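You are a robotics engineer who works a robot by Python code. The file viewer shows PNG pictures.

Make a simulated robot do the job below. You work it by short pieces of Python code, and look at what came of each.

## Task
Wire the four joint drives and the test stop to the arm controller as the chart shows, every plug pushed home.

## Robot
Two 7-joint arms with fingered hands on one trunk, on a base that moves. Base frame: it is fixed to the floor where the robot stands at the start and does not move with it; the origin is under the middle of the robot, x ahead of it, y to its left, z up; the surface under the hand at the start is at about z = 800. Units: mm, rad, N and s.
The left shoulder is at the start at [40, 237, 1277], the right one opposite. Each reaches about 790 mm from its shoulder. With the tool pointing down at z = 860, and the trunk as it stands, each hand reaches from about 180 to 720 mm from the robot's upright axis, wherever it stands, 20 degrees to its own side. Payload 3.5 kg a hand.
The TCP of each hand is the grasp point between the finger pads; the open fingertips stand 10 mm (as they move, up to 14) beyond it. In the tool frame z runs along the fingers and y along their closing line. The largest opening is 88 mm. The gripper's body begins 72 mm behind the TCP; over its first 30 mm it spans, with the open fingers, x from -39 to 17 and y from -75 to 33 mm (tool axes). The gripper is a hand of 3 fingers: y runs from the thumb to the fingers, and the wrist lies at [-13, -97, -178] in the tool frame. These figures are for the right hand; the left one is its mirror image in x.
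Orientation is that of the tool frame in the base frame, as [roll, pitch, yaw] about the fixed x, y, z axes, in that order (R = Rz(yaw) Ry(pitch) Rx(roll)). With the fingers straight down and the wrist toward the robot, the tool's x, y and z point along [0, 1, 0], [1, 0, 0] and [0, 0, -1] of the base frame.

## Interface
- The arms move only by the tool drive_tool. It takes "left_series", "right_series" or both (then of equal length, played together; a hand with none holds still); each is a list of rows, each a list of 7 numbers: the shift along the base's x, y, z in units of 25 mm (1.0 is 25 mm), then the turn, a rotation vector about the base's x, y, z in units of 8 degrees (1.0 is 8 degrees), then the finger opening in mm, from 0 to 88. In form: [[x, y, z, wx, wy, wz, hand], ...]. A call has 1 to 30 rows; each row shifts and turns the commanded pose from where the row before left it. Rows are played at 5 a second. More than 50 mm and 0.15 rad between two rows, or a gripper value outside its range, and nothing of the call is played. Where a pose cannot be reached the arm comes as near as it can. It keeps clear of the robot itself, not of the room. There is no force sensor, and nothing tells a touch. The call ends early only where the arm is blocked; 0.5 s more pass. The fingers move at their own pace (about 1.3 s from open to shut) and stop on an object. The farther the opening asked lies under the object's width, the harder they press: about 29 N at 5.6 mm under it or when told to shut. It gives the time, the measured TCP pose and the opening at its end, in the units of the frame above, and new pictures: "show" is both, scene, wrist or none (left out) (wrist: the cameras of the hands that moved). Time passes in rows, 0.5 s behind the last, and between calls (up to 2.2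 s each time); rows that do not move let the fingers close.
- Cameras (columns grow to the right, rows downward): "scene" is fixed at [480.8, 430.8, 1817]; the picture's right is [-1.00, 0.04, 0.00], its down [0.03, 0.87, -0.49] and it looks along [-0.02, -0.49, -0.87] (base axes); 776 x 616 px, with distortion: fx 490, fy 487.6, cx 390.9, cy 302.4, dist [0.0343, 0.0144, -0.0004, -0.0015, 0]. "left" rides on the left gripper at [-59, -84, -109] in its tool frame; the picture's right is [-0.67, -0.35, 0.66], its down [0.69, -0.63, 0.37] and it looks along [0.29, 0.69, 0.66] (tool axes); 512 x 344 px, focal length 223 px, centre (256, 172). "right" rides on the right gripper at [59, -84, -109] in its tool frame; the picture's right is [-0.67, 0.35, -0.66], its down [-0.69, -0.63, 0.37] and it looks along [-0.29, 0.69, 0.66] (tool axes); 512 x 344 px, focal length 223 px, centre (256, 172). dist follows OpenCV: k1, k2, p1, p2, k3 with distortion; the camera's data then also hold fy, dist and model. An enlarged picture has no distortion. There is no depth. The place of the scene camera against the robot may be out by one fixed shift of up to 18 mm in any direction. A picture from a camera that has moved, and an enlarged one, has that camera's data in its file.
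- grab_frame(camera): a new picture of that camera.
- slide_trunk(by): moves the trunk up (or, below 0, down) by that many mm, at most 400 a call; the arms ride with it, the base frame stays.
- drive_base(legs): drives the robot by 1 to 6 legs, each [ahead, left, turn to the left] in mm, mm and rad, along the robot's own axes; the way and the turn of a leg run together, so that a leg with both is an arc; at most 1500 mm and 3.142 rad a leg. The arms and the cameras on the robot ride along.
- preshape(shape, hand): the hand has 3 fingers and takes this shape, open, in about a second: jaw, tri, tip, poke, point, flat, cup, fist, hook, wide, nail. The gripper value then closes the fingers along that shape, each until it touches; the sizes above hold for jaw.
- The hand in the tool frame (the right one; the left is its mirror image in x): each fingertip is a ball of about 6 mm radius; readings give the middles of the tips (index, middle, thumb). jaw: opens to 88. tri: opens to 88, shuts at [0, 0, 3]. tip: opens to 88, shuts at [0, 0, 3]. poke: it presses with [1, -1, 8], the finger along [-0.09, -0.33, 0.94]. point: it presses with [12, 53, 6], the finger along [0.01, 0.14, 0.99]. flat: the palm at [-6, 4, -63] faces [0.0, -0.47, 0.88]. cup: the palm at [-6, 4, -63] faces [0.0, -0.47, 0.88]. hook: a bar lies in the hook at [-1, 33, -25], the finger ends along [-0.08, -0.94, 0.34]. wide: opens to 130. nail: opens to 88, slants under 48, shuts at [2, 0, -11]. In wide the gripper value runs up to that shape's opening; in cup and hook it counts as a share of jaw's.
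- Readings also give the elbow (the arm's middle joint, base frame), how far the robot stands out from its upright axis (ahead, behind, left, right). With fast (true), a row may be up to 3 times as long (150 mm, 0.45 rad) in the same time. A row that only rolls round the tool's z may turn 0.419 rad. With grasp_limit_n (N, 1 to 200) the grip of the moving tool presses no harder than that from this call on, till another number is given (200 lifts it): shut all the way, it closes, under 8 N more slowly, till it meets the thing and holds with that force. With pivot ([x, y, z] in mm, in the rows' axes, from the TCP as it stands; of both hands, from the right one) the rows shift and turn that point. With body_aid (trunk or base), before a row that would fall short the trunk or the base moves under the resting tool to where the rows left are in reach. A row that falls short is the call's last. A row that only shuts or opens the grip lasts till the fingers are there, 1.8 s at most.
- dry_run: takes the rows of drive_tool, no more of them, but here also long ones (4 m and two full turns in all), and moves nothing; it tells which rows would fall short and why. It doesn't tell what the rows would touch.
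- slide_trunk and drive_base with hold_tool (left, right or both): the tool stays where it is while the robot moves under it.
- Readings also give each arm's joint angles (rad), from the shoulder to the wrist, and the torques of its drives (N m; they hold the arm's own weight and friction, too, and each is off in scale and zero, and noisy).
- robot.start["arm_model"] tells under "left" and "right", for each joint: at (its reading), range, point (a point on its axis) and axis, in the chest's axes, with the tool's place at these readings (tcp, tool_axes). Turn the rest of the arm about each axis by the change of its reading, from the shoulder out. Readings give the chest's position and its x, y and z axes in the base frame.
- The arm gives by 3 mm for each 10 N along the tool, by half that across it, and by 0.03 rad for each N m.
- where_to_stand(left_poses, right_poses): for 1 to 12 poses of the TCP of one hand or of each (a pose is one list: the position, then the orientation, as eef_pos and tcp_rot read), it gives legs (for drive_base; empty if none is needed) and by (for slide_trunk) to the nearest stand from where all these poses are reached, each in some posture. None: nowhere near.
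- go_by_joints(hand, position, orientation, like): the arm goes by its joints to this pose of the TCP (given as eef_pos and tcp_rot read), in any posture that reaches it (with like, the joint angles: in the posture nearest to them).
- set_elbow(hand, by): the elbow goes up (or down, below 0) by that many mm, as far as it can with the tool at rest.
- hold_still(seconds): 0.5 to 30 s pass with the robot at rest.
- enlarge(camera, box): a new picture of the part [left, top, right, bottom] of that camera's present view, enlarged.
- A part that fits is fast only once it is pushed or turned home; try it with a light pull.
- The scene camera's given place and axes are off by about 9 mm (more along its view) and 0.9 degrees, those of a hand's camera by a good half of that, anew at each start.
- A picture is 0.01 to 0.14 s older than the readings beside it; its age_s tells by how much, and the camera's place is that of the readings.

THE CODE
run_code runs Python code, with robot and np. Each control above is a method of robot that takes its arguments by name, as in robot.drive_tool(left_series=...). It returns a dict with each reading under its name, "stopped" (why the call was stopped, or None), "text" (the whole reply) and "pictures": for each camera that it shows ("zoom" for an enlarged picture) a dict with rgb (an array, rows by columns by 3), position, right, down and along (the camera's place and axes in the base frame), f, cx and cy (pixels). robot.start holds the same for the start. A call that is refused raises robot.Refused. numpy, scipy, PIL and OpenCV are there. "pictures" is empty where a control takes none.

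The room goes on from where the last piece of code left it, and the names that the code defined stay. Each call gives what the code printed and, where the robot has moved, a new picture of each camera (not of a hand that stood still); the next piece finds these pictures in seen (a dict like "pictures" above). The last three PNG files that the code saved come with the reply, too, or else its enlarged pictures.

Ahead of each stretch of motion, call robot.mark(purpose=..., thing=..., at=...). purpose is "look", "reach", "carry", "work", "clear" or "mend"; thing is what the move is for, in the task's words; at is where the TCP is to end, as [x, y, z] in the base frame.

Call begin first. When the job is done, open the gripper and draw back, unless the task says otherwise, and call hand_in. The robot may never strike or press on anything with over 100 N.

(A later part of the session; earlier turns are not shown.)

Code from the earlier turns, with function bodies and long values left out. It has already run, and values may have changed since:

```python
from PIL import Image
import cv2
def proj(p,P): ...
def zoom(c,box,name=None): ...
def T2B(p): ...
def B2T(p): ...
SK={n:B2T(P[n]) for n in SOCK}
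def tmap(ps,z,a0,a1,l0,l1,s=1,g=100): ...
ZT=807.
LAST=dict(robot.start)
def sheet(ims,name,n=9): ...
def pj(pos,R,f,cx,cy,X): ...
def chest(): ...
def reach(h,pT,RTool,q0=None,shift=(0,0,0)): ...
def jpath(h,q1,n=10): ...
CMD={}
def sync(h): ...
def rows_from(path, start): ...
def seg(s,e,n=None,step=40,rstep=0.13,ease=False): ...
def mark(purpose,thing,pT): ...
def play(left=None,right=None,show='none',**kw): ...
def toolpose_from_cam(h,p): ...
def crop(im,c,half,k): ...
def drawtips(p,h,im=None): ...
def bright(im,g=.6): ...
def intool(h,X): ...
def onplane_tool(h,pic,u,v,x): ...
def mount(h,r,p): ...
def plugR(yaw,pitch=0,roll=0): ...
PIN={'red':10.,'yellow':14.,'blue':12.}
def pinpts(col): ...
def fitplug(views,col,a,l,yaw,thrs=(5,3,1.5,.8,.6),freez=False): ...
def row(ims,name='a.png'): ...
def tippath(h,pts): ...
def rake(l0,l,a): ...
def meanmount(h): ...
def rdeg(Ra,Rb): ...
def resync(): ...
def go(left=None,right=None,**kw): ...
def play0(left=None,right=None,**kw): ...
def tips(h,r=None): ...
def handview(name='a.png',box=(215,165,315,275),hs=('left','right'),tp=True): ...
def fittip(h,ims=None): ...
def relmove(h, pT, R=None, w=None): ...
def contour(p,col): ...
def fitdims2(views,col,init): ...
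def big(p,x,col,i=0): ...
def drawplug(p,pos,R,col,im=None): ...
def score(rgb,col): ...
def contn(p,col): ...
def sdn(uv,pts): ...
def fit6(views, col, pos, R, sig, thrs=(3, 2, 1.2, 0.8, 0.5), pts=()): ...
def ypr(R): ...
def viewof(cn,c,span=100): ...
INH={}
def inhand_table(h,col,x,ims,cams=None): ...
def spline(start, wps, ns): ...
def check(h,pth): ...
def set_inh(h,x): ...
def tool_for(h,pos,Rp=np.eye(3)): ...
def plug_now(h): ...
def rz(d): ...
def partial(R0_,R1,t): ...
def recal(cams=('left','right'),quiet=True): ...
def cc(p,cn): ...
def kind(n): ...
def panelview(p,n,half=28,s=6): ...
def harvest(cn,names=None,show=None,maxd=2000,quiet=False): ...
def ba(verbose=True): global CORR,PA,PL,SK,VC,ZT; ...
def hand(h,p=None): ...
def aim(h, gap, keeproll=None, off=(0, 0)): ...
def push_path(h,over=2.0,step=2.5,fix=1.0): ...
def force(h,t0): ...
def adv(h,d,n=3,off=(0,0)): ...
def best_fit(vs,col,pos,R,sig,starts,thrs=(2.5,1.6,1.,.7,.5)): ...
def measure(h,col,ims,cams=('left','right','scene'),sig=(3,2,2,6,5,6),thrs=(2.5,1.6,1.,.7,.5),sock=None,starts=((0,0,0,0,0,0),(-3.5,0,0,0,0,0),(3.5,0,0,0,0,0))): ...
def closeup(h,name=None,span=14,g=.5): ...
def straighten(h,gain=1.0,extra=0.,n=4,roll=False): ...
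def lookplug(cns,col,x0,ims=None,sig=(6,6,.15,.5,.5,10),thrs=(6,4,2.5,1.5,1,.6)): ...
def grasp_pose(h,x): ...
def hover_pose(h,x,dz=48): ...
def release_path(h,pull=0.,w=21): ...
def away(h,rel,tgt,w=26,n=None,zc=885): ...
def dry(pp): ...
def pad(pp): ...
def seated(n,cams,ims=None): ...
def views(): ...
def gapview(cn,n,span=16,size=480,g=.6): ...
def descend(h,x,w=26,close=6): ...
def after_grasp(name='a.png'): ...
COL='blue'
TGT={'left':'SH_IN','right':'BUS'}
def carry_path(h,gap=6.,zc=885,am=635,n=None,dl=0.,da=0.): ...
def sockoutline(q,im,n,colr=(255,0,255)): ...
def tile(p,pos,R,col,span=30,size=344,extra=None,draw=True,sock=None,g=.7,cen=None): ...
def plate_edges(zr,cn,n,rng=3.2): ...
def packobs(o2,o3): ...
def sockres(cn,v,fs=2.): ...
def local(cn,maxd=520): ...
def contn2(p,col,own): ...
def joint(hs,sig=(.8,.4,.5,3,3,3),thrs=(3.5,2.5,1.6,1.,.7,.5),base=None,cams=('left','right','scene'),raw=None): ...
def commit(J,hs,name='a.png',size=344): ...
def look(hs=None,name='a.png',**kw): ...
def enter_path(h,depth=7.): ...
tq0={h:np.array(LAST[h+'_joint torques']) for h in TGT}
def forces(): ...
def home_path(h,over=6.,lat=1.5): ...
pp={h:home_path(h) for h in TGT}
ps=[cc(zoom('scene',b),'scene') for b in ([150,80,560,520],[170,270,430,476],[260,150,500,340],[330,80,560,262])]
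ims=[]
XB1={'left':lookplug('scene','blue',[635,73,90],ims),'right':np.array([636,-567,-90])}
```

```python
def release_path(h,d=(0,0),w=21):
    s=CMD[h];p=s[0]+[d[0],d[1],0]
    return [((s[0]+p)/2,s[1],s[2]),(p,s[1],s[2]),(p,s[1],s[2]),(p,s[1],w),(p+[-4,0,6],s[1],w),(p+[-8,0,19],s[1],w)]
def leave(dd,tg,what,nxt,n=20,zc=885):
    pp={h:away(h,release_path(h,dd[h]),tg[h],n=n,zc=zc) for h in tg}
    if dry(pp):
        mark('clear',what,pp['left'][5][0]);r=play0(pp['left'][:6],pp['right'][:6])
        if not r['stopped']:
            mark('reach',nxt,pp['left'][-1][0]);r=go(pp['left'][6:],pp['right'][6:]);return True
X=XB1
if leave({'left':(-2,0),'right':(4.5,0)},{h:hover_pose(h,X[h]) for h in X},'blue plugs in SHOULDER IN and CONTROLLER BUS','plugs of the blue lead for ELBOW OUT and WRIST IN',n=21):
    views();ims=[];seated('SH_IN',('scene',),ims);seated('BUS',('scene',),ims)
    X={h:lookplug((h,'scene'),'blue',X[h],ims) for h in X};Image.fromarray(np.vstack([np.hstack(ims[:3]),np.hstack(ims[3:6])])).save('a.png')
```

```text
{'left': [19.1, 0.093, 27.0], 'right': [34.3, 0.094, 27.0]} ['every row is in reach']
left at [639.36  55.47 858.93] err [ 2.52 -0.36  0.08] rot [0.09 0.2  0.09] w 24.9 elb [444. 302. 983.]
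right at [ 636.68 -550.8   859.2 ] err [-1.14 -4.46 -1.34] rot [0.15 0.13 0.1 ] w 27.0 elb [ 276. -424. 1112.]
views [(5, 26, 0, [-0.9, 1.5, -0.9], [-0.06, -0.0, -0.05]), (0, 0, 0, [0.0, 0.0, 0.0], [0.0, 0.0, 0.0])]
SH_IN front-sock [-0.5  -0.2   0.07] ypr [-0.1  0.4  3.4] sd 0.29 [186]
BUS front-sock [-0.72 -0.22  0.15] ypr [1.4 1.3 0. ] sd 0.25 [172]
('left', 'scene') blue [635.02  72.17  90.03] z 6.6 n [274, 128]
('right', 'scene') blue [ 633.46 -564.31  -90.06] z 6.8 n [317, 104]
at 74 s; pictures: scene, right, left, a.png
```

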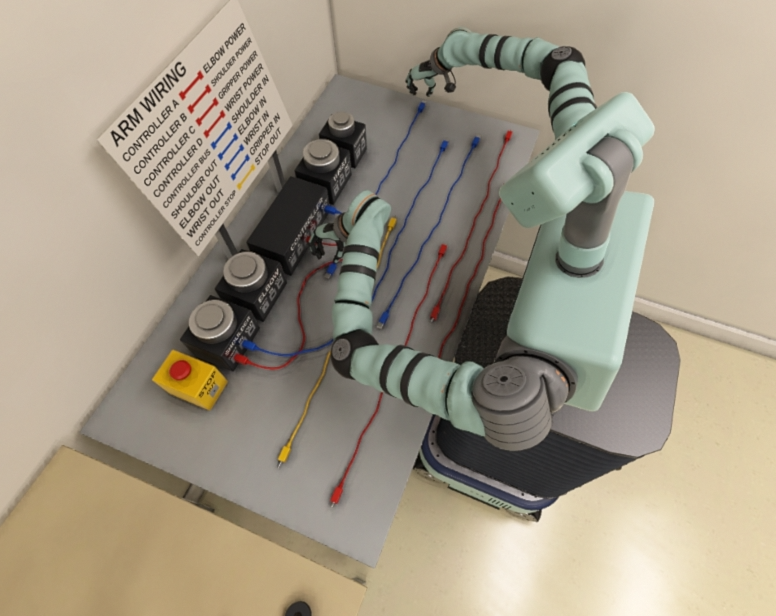

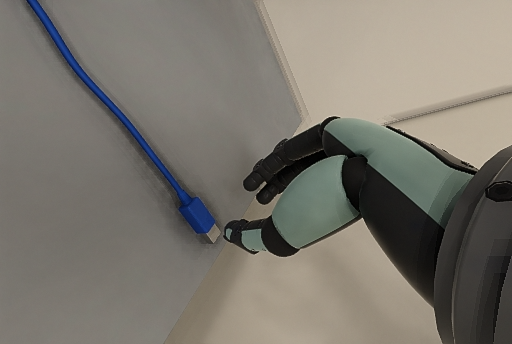

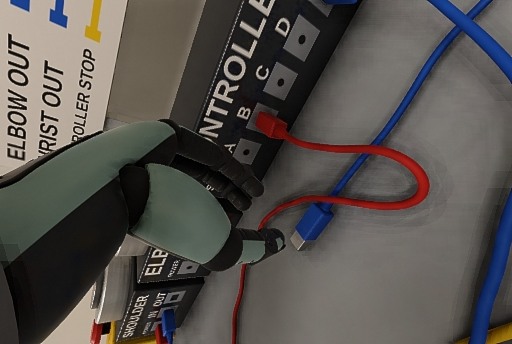

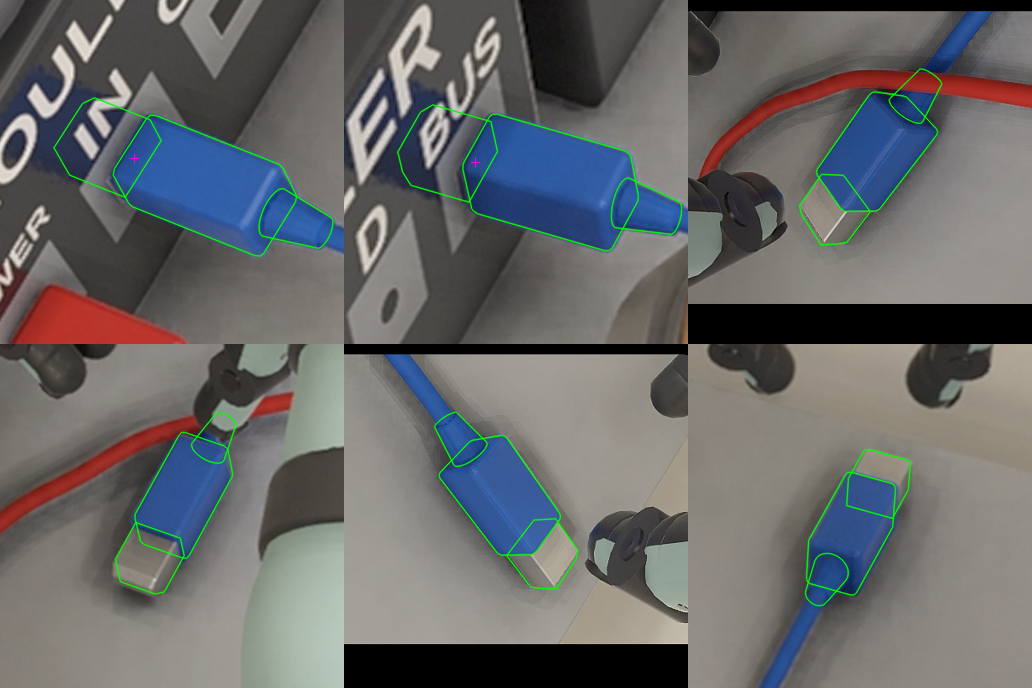

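```python
def hull3d(cams,col,c,half=35,zmax=45):
    vs=[viewof(cn,np.array([c[0],c[1],ZT+10]),3.2*half) for cn in cams]
    A,L,Z=np.meshgrid(np.arange(-half,half+1)+c[0],np.arange(-half,half+1)+c[1],np.arange(1,zmax)+ZT,indexing='ij');Q=np.stack([A,L,Z],-1).reshape(-1,3);ok=np.ones(len(Q),bool)
    for v in vs:
        m=cv2.erode((score(v['rgb'],col)>0).astype(np.uint8),np.ones((5,5),np.uint8));uv=np.round(proj(v,T2B(Q))).astype(int);H,W=m.shape
        i=(uv[:,0]>=0)&(uv[:,0]<W)&(uv[:,1]>=0)&(uv[:,1]<H);k=np.zeros(len(Q),bool);k[i]=m[uv[i,1],uv[i,0]]>0;ok&=k
    return Q[ok]
Q=hull3d(('left','scene'),'red',(645,55))
for l in range(25,91,5):
    q=Q[abs(Q[:,1]-l)<1]
    if len(q): print(l,'a',q[:,0].min(),q[:,0].max(),'h',(q[:,2].min()-ZT).round(),(q[:,2].max()-ZT).round())
print(grasp_pose('left',X['left'])[0])
```

```text
30 a 623.0 627.0 h 8.0 15.0
40 a 641.0 642.0 h 6.0 9.0
45 a 643.0 649.0 h 4.0 13.0
50 a 648.0 656.0 h 1.0 14.0
55 a 650.0 660.0 h 1.0 17.0
60 a 655.0 664.0 h 1.0 14.0
65 a 660.0 667.0 h 1.0 11.0
70 a 663.0 671.0 h 1.0 12.0
75 a 661.0 674.0 h 1.0 20.0
80 a 649.0 676.0 h 1.0 39.0
85 a 656.0 679.0 h 1.0 32.0
90 a 665.0 680.0 h 1.0 23.0
[635.02  56.17 812.23]
at 74 s; pictures: 858_zoom.png, 859_zoom.png
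```

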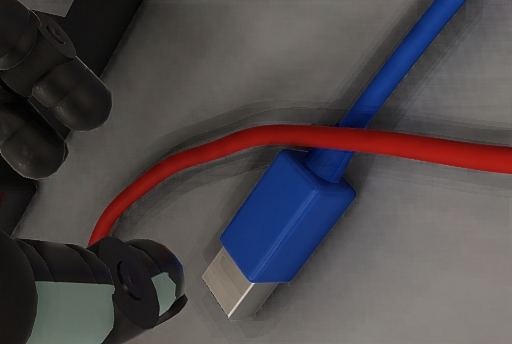

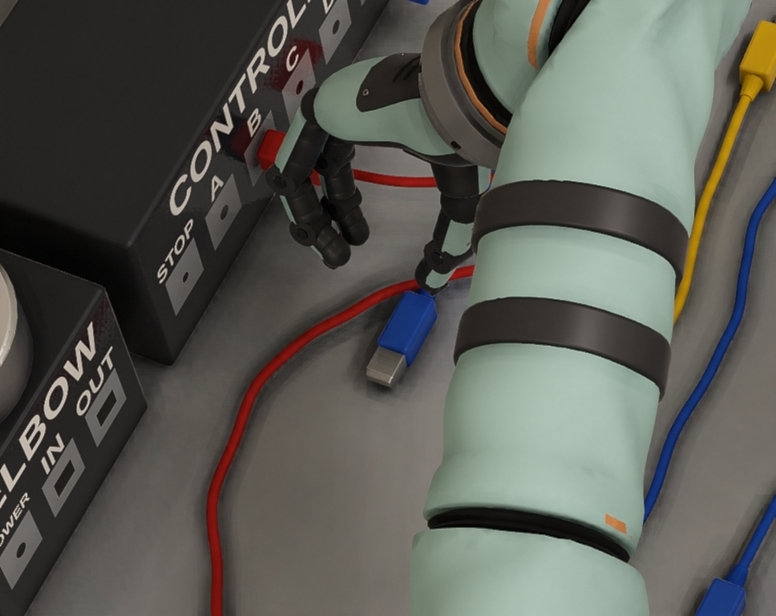

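```python
TGT={'left':'EL_OUT','right':'WR_IN'}
X['left']=np.array([635.1,72.8,90]);X['right']=lookplug('right','blue',X['right'])
e=relmove('left',*grasp_pose('left',X['left']),24);o=np.array([-2.8,0,0])
pl=spline(CMD['left'],[(e[0]+o+[0,11,16],e[1],24),(e[0]+o+[0,10,1.5],e[1],24),(e[0]+o,e[1],24)],[3,2,3])+[(e[0]+o/2,e[1],20),(e[0]+o/2,e[1],6),(e[0]+o/2,e[1],6)]
pr_=descend('right',X['right']);pr_=pr_[:7]+[pr_[6]]*2+pr_[7:]
r=go(pl,pr_,grasp_limit_n=22);after_grasp()
```

```text
right blue [ 633.57 -564.44  -90.37] z 6.6 n [313]
left at [633.25  57.65 811.72] err [0.84 1.88 0.53] rot [-0.04  0.22 -0.09] w 11.4 elb [438. 305. 968.]
right at [ 634.57 -548.35  813.46] err [-0.25 -4.36 -0.1 ] rot [-0.01 -0.08 -0.02] w 10.5 elb [ 277. -420. 1091.]
views [(3, 26, 0, [-0.2, -0.4, -0.5], [-0.03, -0.03, -0.04]), (0, 0, 0, [0.0, 0.0, 0.0], [0.0, 0.0, 0.0])]
left tcp-target [-1.94  0.46  0.05] [[-2.0, 12.1, 3.7], [9.1, 10.9, 3.1], [-0.1, -9.5, 0.9]] tip heights [6.5 9.9 9.6]
('left', 'scene') blue [634.94  73.85  90.23] z 7.0 n [219, 107]
  in tool [15.1  0.3  8. ] yaw change 0.2
right tcp-target [0.89 0.1  1.23] [[5.3, 9.6, 2.4], [-10.6, 11.1, 2.6], [-0.1, -11.1, 1.9]] tip heights [ 8.1 12.   9.9]
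('right', 'scene') blue [ 635.78 -564.69  -84.01] z 7.3 n [199, 53]
  in tool [-14.5  -0.1   9.1] yaw change 6.4
at 78 s; pictures: scene, right, left, a.png
```

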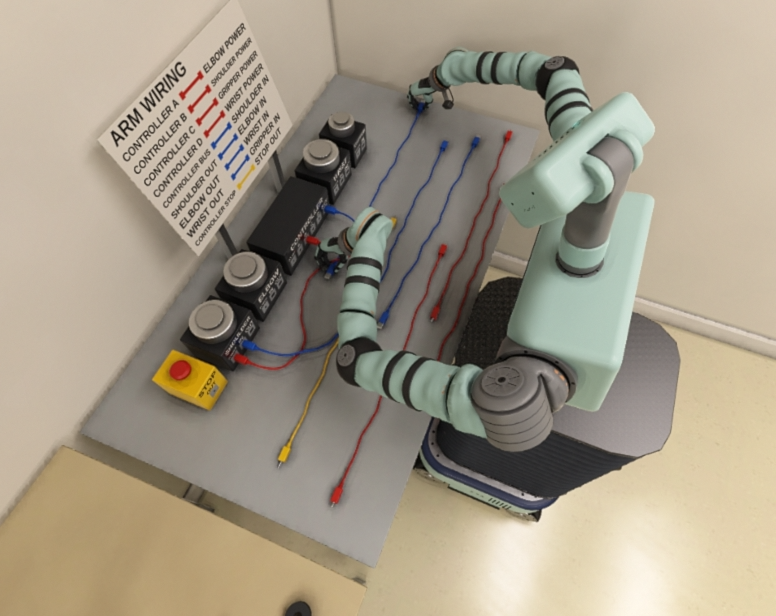

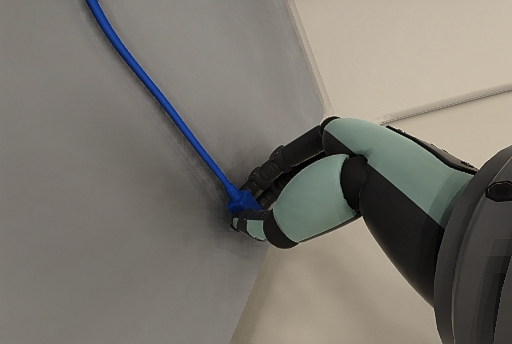

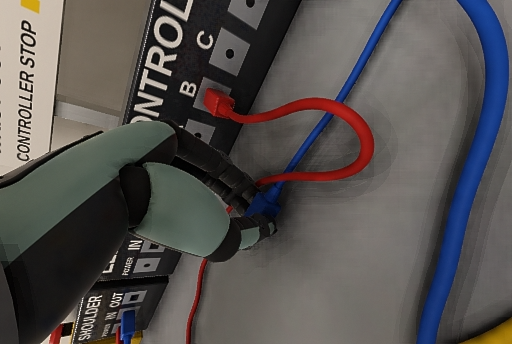

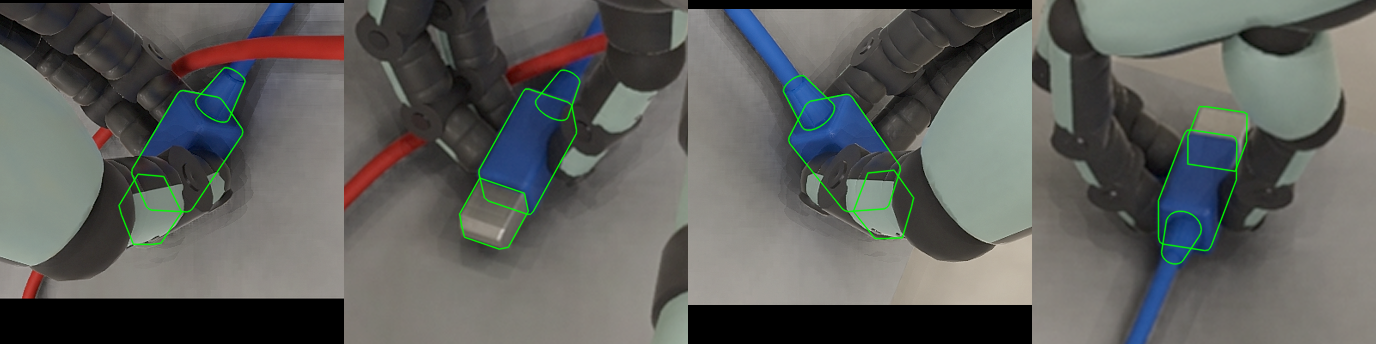

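```python
def end_pose(h,gap=6.,dl=0.,da=0.):
    return relmove(h,*tool_for(h,SK[TGT[h]]-[PIN[COL]+gap+da,-dl,0]))
def via(h,e,pts,ns):
    s=CMD[h];return spline(s,[(np.array(p,float),partial(s[1],e[1],t),s[2]) for p,t in pts]+[e],ns)
el,er=end_pose('left'),end_pose('right');sl,sr=CMD['left'][0],CMD['right'][0]
pp={'left':via('left',el,[(sl+[0,8,10],.02),([630,115,845],.45),(el[0]+[-22,0,12],.98)],[3,9,9,4]),
    'right':via('right',er,[(sr+[0,8,35],.02),([610,-370,915],.5),(er[0]+[-22,-4,22],.98)],[3,9,9,4])}
if dry(pp):
    mark('carry','blue lead to ELBOW OUT and WRIST IN',pp['left'][-1][0]);r=go(pp['left'],pp['right']);J=look(sig=(1,.6,.6,3,3,4));print(LAST['left_fingertips'],LAST['right_fingertips'])
```

```text
{'left': [7.4, 0.119, 25.0], 'right': [28.4, 0.099, 25.0]} ['every row is in reach']
left at [682.31 155.12 839.28] err [0.26 2.83 0.48] rot [0.35 0.13 0.08] w 10.3 elb [ 439.  445. 1013.]
right at [ 681.54 -184.03  842.84] err [-0.56 -4.68  1.65] rot [ 0.15 -0.03 -0.42] w 9.0 elb [ 369. -362. 1052.]
views [(4, 20, 1, [-0.6, 0.3, -1.0], [-0.03, -0.01, 0.03]), (6, 32, 2, [0.5, 0.6, 0.4], [-0.08, 0.05, 0.04])]
left EL_OUT front [-19.8   3.2   0.7] tip [-6.8  4.9  1.8] ypr [ 7.7 -4.6  0.3] sd [0.11 0.27 0.2 ] [255, 126, 75] in tool [14.4 -1.   7.1] view [-0.6  0.9 -0.5] [ 0.09 -0.02  0.02]
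right WR_IN front [-17.3   1.1   3.2] tip [-4.2  0.6  4.6] ypr [-2.4 -5.9 -3. ] sd [0.13 0.28 0.19] [227, 101, 41] in tool [-15.6   1.4   7.9] view [0.4 0.9 0.8] [-0.02  0.09  0.  ]
[[-5.4, 7.6, 2.1], [8.5, 11.8, 2.9], [3.2, -8.7, 0.5]] [[5.1, 8.2, 3.4], [-8.3, 9.3, 2.9], [0.8, -9.3, 2.0]]
at 86 s; pictures: scene, right, left, a.png
```

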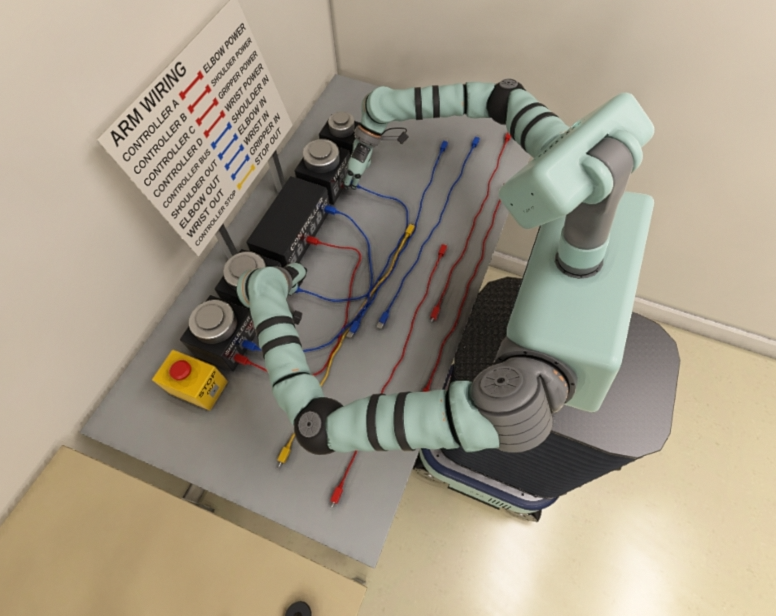

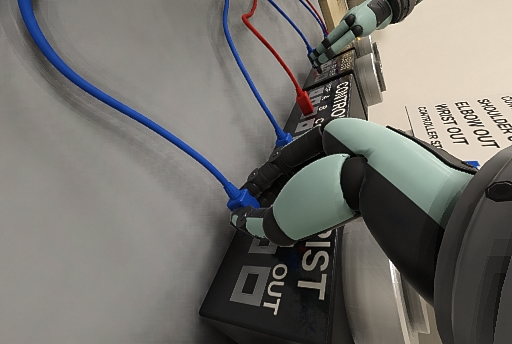

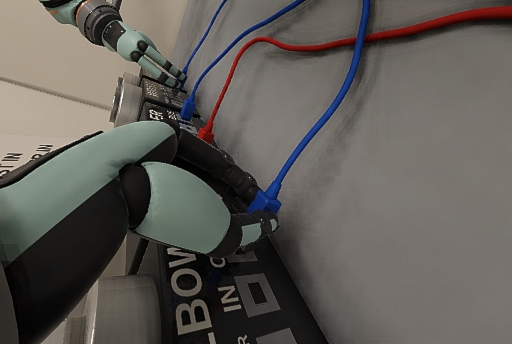

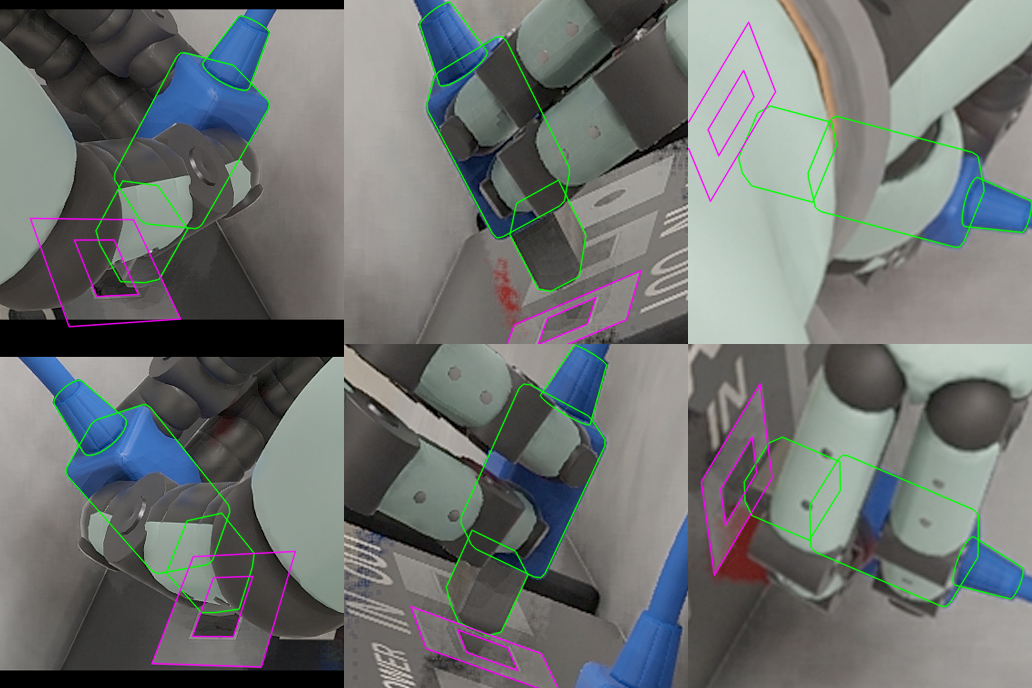

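```python
def aim(h,gap,off=(0,0),keep=0.3):
    pos,R=plug_now(h);y,p,ro=ypr(R);Rp=plugR(0,max(-2,min(0,p*keep)),ro if COL!='blue' else 0)
    tip=SK[TGT[h]]+[-gap,off[0],off[1]]
    return relmove(h,*tool_for(h,tip-Rp[:,0]*PIN[COL],Rp))
mark('work','blue plugs into ELBOW OUT and WRIST IN',SK['EL_OUT']-[16,0,0])
pp={h:seg(CMD[h],aim(h,2.2),n=3) for h in TGT}
r=go(pp['left'],pp['right']);J=look(sig=(1,.6,.6,3,3,4))
```

```text
left at [688.54 154.16 839.53] err [1.64 2.91 0.91] rot [ 0.13 -0.07  0.03] w 8.5 elb [ 446.  422. 1017.]
right at [ 683.17 -184.67  839.86] err [-1.23 -3.21  1.17] rot [-0.15 -0.2  -0.18] w 8.9 elb [ 378. -352. 1045.]
views [(1, 13, 2, [-0.5, 0.1, -0.5], [-0.02, 0.01, 0.01]), (5, 27, 1, [-0.2, 1.6, -0.5], [-0.03, 0.12, 0.1])]
left EL_OUT front [-14.4  -0.6  -0.2] tip [-1.2 -0.9  0.2] ypr [-1.1 -1.6  0.9] sd [0.11 0.29 0.23] [259, 110, 69] in tool [14.3 -0.6  7.2] view [-0.5  0.4 -0.2] [0.02 0.02 0.  ]
right WR_IN front [-15.7   0.9  -1.3] tip [-2.5  1.3 -1.1] ypr [ 1.7 -1.1 -0.5] sd [0.14 0.29 0.23] [226, 110, 55] in tool [-15.9   2.1   8.3] view [-0.2  1.8 -0.2] [0.01 0.13 0.08]
at 88 s; pictures: scene, right, left, a.png
```

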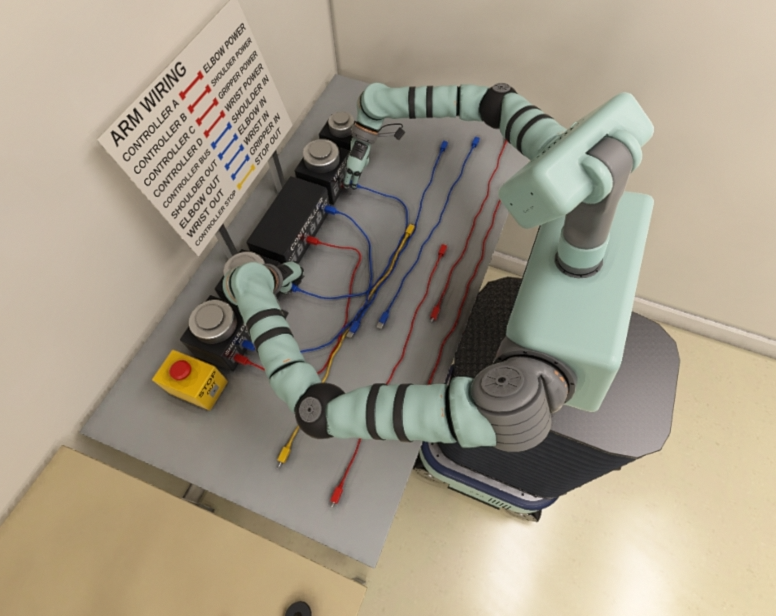

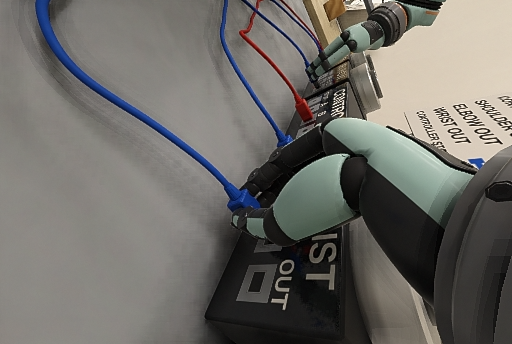

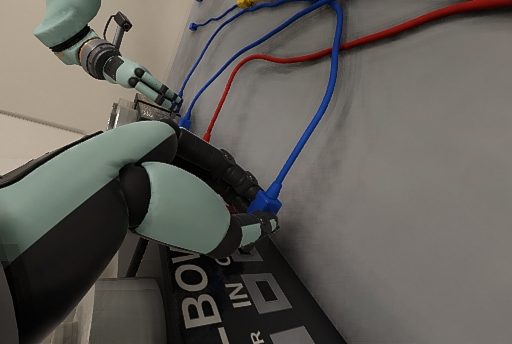

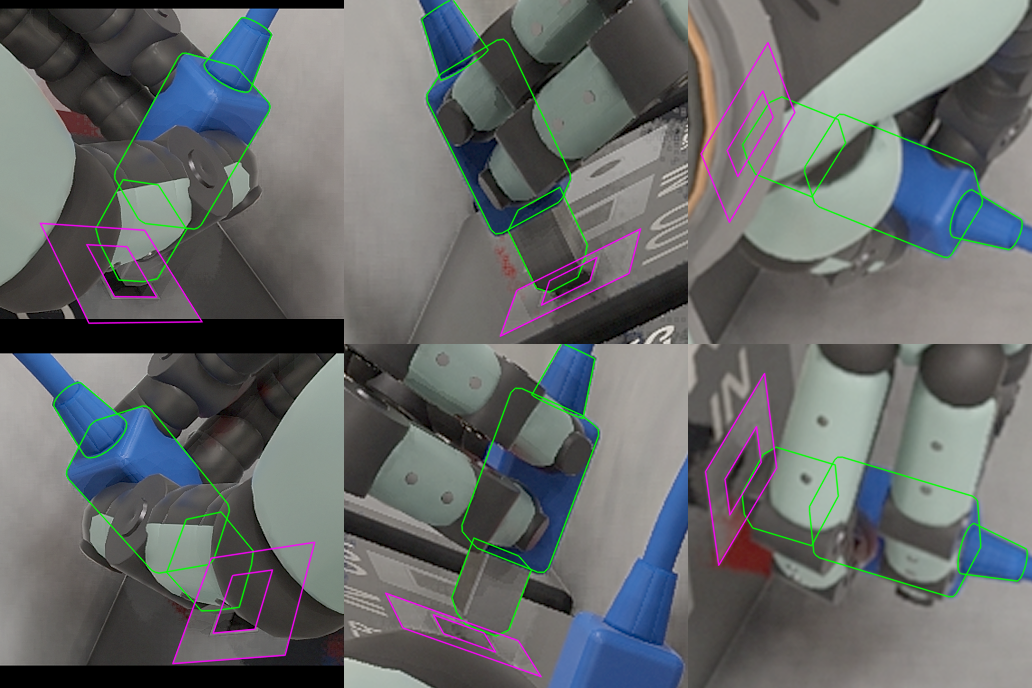

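```python
def full_push(h,over=6.5,lat=1.0):
    pos,R=plug_now(h);S=SK[TGT[h]];d=S[0]-pos[0];t=S-(pos+R[:,0]*PIN[COL]);s=CMD[h];sg=1 if h=='left' else -1
    a=(s[0]+[max(0,t[0]-1.5),t[1],t[2]],s[1],s[2]);m=(np.array([s[0][0]+d-4,a[0][1],a[0][2]]),s[1],s[2]);e=(m[0]+[4+over,sg*lat,0],s[1],s[2])
    return [a,a]+seg(a,m,step=2.6)+seg(m,e,step=2.8)
def push_both(hs=None,**kw):
    global tq0
    hs=list(hs or TGT);tq0.update({h:np.array(LAST[h+'_joint torques']) for h in hs});pp={h:full_push(h,**kw) for h in hs}
    r=go(pp.get('left'),pp.get('right'));J=look(hs,sig=(3,1.5,1,3,3,5))
    for h in hs: print(h,'F',force(h,tq0[h])[0].round(1),LAST[h+'_fingertips'])
push_both()
ps=[cc(zoom('scene',b),'scene') for b in ([150,80,560,520],[170,270,430,476],[260,150,500,340],[330,80,560,262])]
Image.fromarray(tmap(ps,ZT+5,280,760,-600,600,s=1.2)).save('b.png')
```

```text
left at [706.28 155.21 840.26] err [-1.5   2.07  1.78] rot [ 0.26 -0.02  0.16] w 9.1 elb [ 455.  401. 1020.]
right at [ 703.17 -186.99  841.43] err [-3.45 -3.24  1.67] rot [0.09 0.07 0.08] w 8.0 elb [ 397. -327. 1042.]
views [(2, 18, 0, [-0.7, 0.6, 0.2], [0.01, -0.09, -0.01]), (5, 24, 2, [-0.2, 0.7, -0.4], [-0.12, 0.03, 0.08])]
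left EL_OUT front [-0.6  0.4  0.1] tip [12.6 -0.3  0.3] ypr [-3.  -0.8  0.9] sd [0.11 0.28 0.2 ] [307, 125, 67] in tool [ 9.8 -0.   6.6] view [-0.6  0.8  0.4] [ 0.05 -0.1  -0.02]
right WR_IN front [-2.2 -0.3  0. ] tip [11.   0.5  0.2] ypr [ 3.5 -0.8 -0.1] sd [0.12 0.26 0.21] [278, 136, 77] in tool [-10.2   2.8   7.3] view [-0.3  0.9 -0.1] [-0.06  0.06  0.07]
left F [4.6 2.5 1.4] [[-5.6, 10.1, 2.4], [9.0, 9.2, 3.2], [-2.0, -6.1, 1.2]]
right F [ 7.9 -2.8  0.8] [[5.1, 9.2, 3.5], [-9.5, 10.8, 3.2], [1.0, -8.2, 2.0]]
at 90 s; pictures: scene, right, left, a.png, b.png
```

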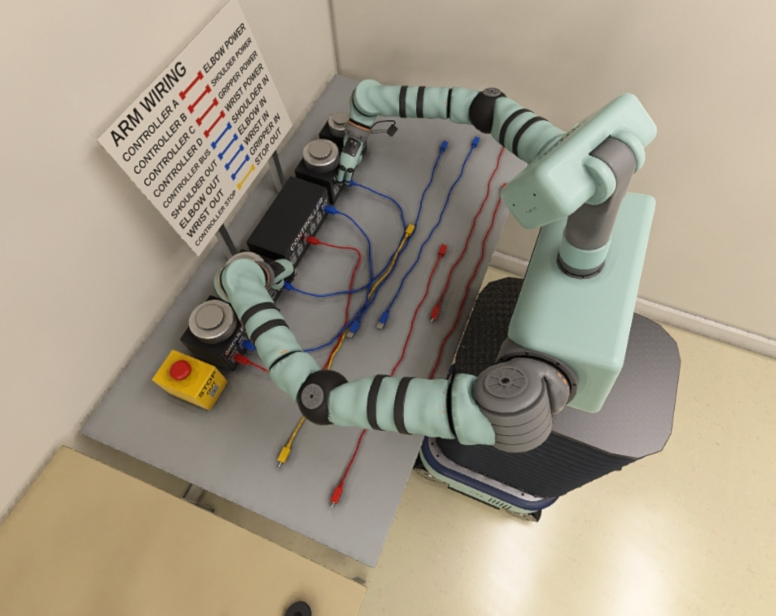

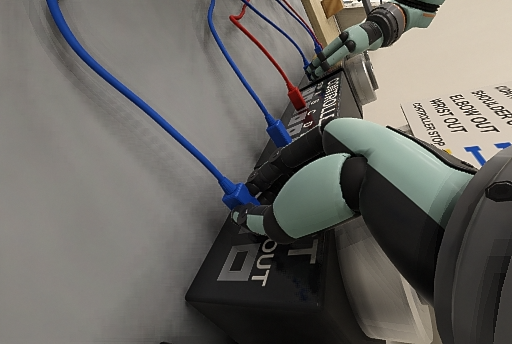

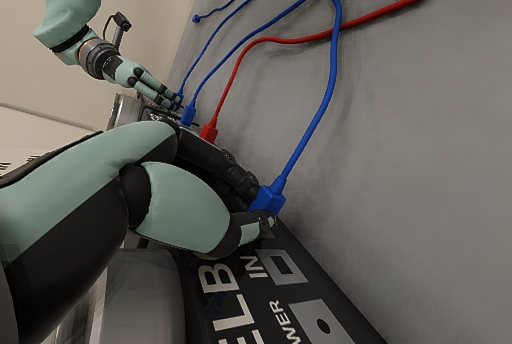

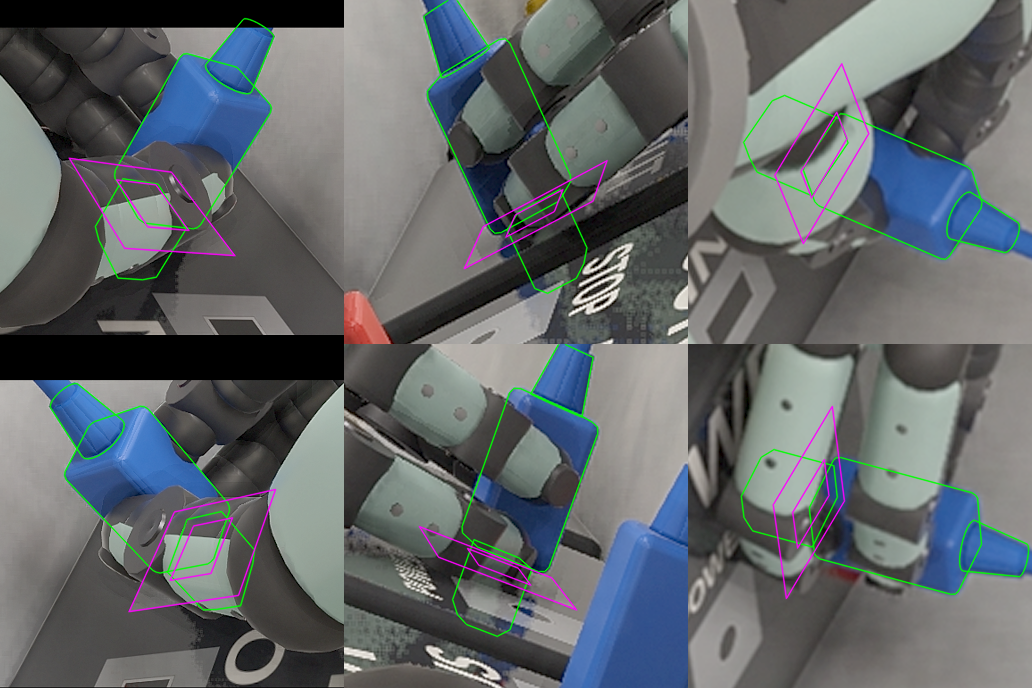

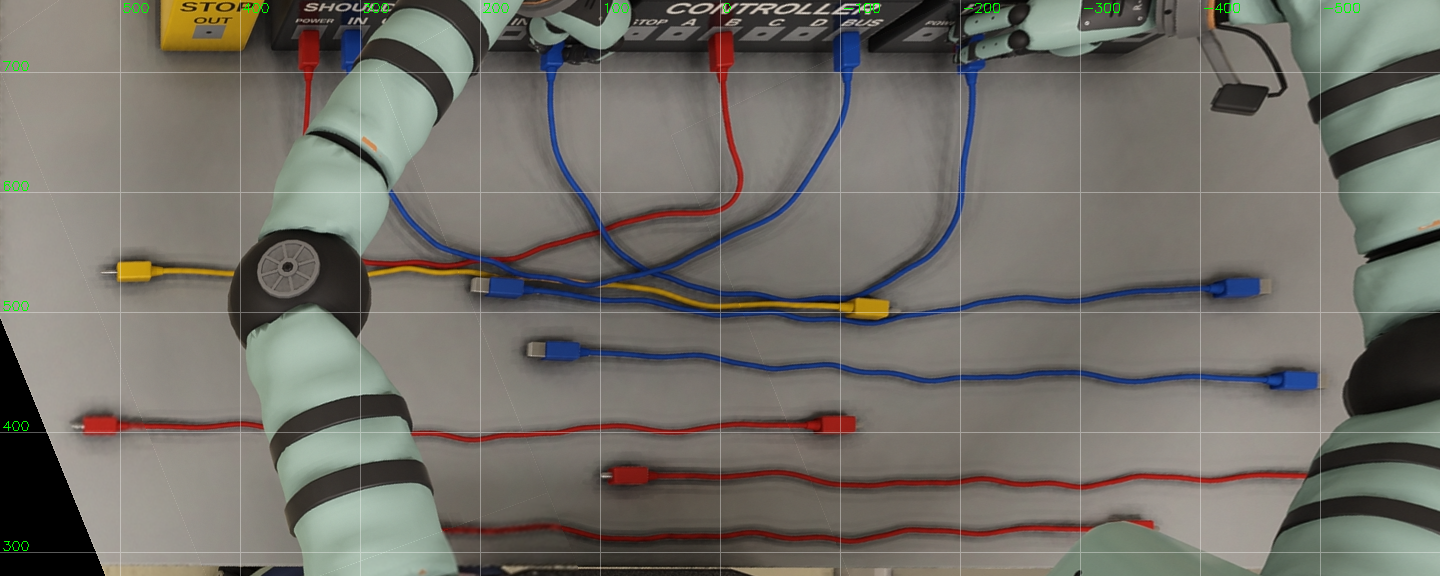

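```python
def regrip_push(h,B=23.5,over=6.5,lat=1.0,w=19):
    pos,R=plug_now(h);S=SK[TGT[h]];s=CMD[h];p,Rh=hand(h);sg=1 if h=='left' else -1
    free=s[0]-FREE[h]  # where the unloaded hand would stand
    tgt=np.array([pos[0]-B,S[1]-sg*0.5,S[2]+3.0]);c=s[0]+tgt-free;u=s[0]-[max(0,free[0]-p[0])+1,0,0];e=c+[S[0]-pos[0]+over,sg*lat,0]
    return [(u,s[1],s[2]),(u,s[1],w),((u+c)/2,s[1],w),(c,s[1],w),(c,s[1],w),(c,s[1],0),(c,s[1],0)]+seg((c,s[1],0),(e,s[1],0),n=4)
FREE={'left':-np.array([1.0,2.4,0.8]),'right':-np.array([-1.0,-3.6,1.0])}
mark('mend','blue plugs in ELBOW OUT and WRIST IN, gripped anew and pressed home',SK['WR_IN']-[22,0,0])
pp={h:regrip_push(h) for h in TGT}
for h in TGT: print(h,[ (p[0]-CMD[h][0]).round(1).tolist() for p in (pp[h][0],pp[h][3],pp[h][-1])])
r=go(pp['left'],pp['right'],grasp_limit_n=200);views()
def inh_from_socket(h,out=0.5):
    p,Rh=hand(h);INH[h]=(Rh.T@(SK[TGT[h]]-[out,0,0]-p),Rh.T@plugR(0,0,ypr(plug_now(h)[1])[2]))
for h in TGT: inh_from_socket(h)
J=joint(list(TGT),sig=(3,1.5,1.5,3,3,5));commit(J,list(TGT));forces()
```

```text
left [[-2.4, 0.0, 0.0], [-14.2, -4.1, -0.2], [-7.2, -3.1, -0.2]]
right [[-2.7, 0.0, 0.0], [-13.9, 3.6, -1.7], [-5.2, 2.6, -1.7]]
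left at [694.92 150.98 840.4 ] err [-5.65  0.95  2.15] rot [ 0.23 -0.02 -0.03] w 7.6 elb [ 452.  407. 1017.]
right at [ 693.74 -185.16  839.33] err [-7.7  -4.05  1.28] rot [0.16 0.27 0.12] w 5.4 elb [ 392. -335. 1043.]
views [(1, 8, 0, [-0.5, 0.6, -0.6], [-0.04, -0.04, 0.0]), (3, 21, 0, [-0.2, -0.1, 0.1], [-0.08, -0.05, 0.03])]
left EL_OUT front [-0.4 -0.2  0.4] tip [12.7  0.6  0.1] ypr [ 3.2  0.9 -0.1] sd [0.17 0.23 0.18] [269, 79, 38] in tool [20.2 -5.6  8.6] view [-0.3  1.1 -0.3] [ 0.06 -0.12  0.02]
right WR_IN front [-0.5 -0.3  0.5] tip [12.7 -0.7  0.6] ypr [-1.6 -0.3 -1.7] sd [0.3  0.35 0.36] [193, 43, 5] in tool [-22.3   0.    6.4] view [-0.3  0.3  0.4] [-0.01 -0.03  0.03]
left F [ 9.5 -0.1  2.7] [[-6.0, 8.8, 2.7], [10.1, 8.5, 4.5], [-2.1, -8.4, 0.8]]
right F [24.  -0.9  0.5] [[5.7, 6.8, 2.9], [-10.2, 10.6, 3.7], [0.5, -8.8, 2.0]]
at 95 s; pictures: scene, right, left, a.png
```

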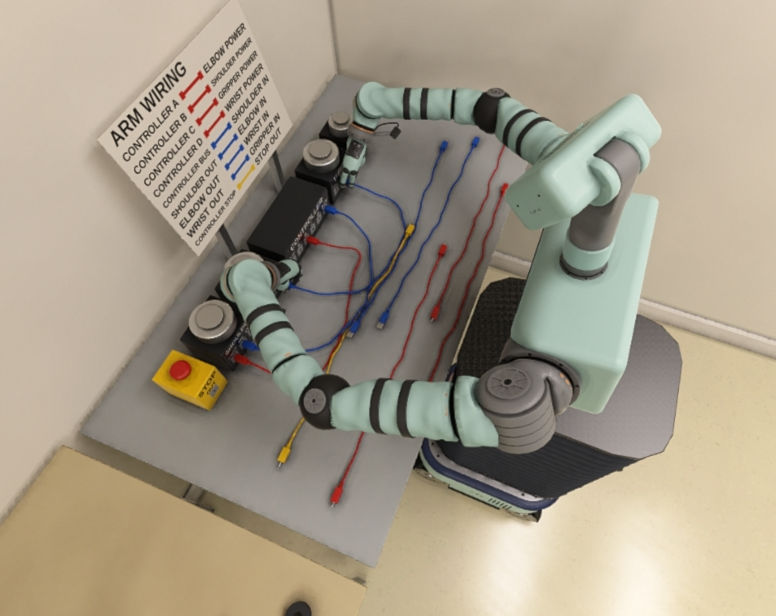

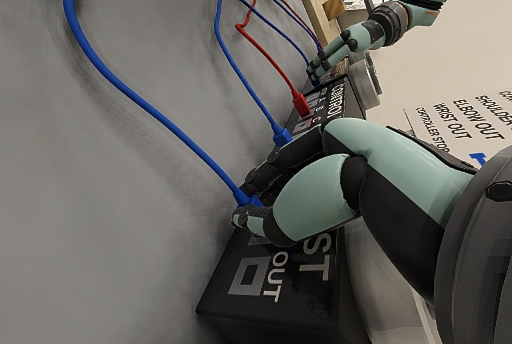

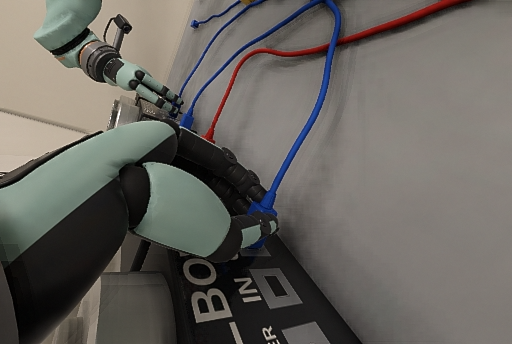

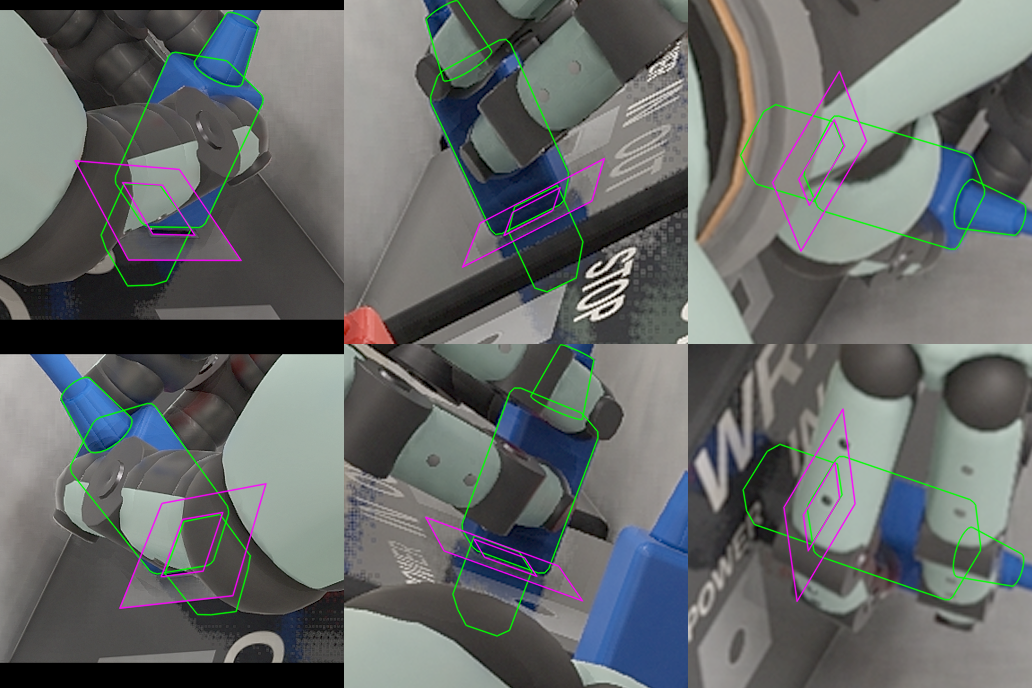

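```python
ims=[];xy=lookplug('scene','yellow',[503,-138,-92],ims);xb3=lookplug('scene','blue',[521,196,88],ims)
def topzoom(c,half=75,s=4,z=3):
    v=viewof('scene',np.array([c[0],c[1],ZT]),3.2*half);return tmap([v],ZT+z,c[0]-half*.7,c[0]+half*.7,c[1]-half,c[1]+half,s=s,g=20)
row([topzoom((505,-125)),topzoom((525,175))],'a.png')
z=zoom('scene',[320,205,430,350],'b.png')
```

```text
scene yellow [ 501.64 -134.98  -93.79] z 6.7 n [169]
scene blue [520.86 194.41  85.59] z 6.7 n [166]
at 95 s; pictures: a.png, b.png
```

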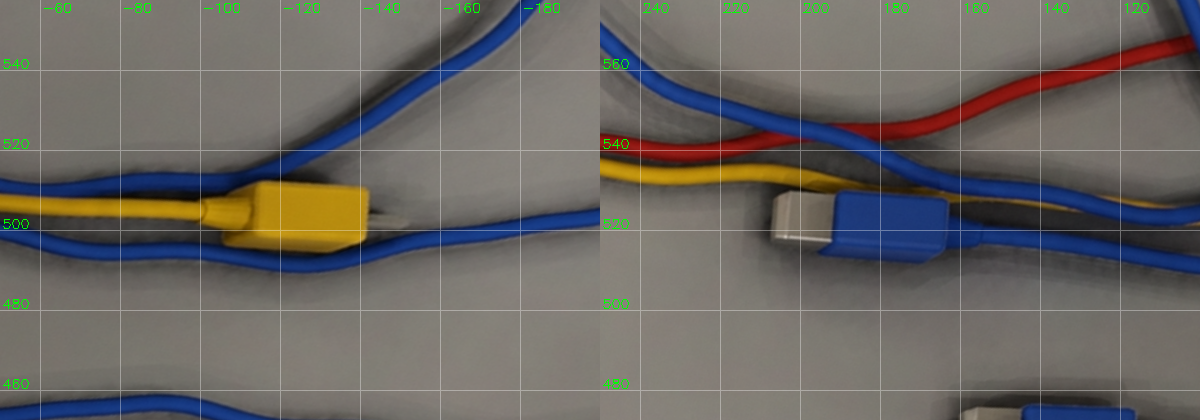

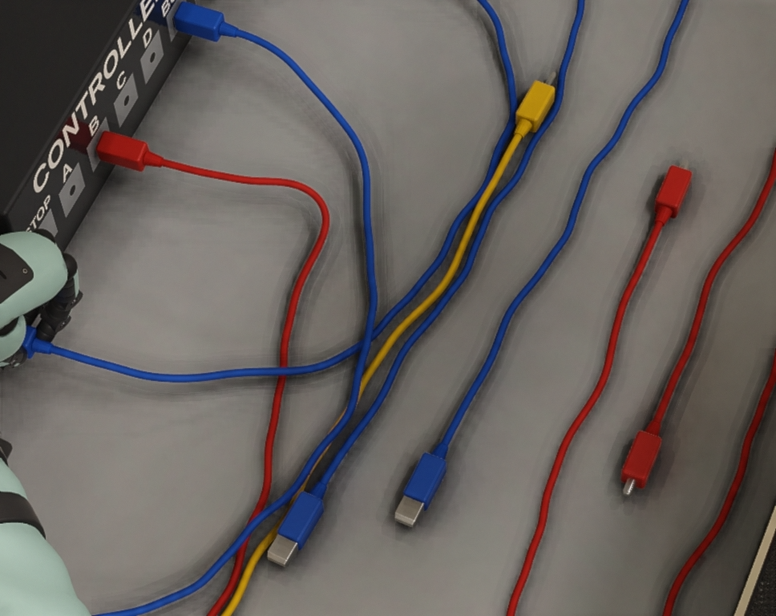

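```python
BACK=17.2
X={'left':np.array([533.2,500.3,91.6]),'right':xy}
tg={h:hover_pose(h,X[h]) for h in X};tg['right']=(tg['right'][0]+[0,-10,0],tg['right'][1])
def release_path(h,d=(0,0),w=21):
    s=CMD[h];p=s[0]+[d[0],d[1],0]
    return [((s[0]+p)/2,s[1],s[2]),(p,s[1],s[2]),(p,s[1],w),(p,s[1],w),(p+[-3,0,7],s[1],w),(p+[-7,0,20],s[1],w)]
if leave({'left':(-5.5,0),'right':(-6,0)},tg,'blue plugs in ELBOW OUT and WRIST IN','plugs of the yellow lead',n=20):
    views();ims=[];seated('EL_OUT',('scene',),ims);seated('WR_IN',('scene',),ims)
    X={h:lookplug((h,'scene'),'yellow',X[h],ims) for h in X};Image.fromarray(np.vstack([np.hstack(ims[:3]),np.hstack(ims[3:6])])).save('a.png')
```

```text
{'left': [25.4, 0.105, 26.0], 'right': [14.8, 0.095, 26.0]} ['every row is in reach']
left at [541.57 482.28 856.46] err [ 3.25  0.45 -1.2 ] rot [-0.11  0.18 -0.06] w 27.3 elb [ 237.  630. 1140.]
right at [ 508.42 -126.34  859.7 ] err [-1.89 -2.55  0.14] rot [ 0.06 -0.18 -0.21] w 27.3 elb [ 358. -374. 1073.]
views [(1, 4, 0, [-1.0, 0.9, 0.2], [-0.14, -0.12, -0.07]), (3, 16, 0, [0.1, 0.2, 0.3], [-0.05, 0.0, 0.02])]
EL_OUT front-sock [-0.78 -0.23  0.11] ypr [1.7 1.2 4.3] sd 0.28 [184]
WR_IN front-sock [-0.2  -0.01  0.02] ypr [-0.7  0.2  1.7] sd 0.25 [168]
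('left', 'scene') yellow [533.2  501.25  91.12] z 6.6 n [362, 91]
('right', 'scene') yellow [ 501.46 -135.67  -93.71] z 6.4 n [363, 167]
at 102 s; pictures: scene, right, left, a.png
```

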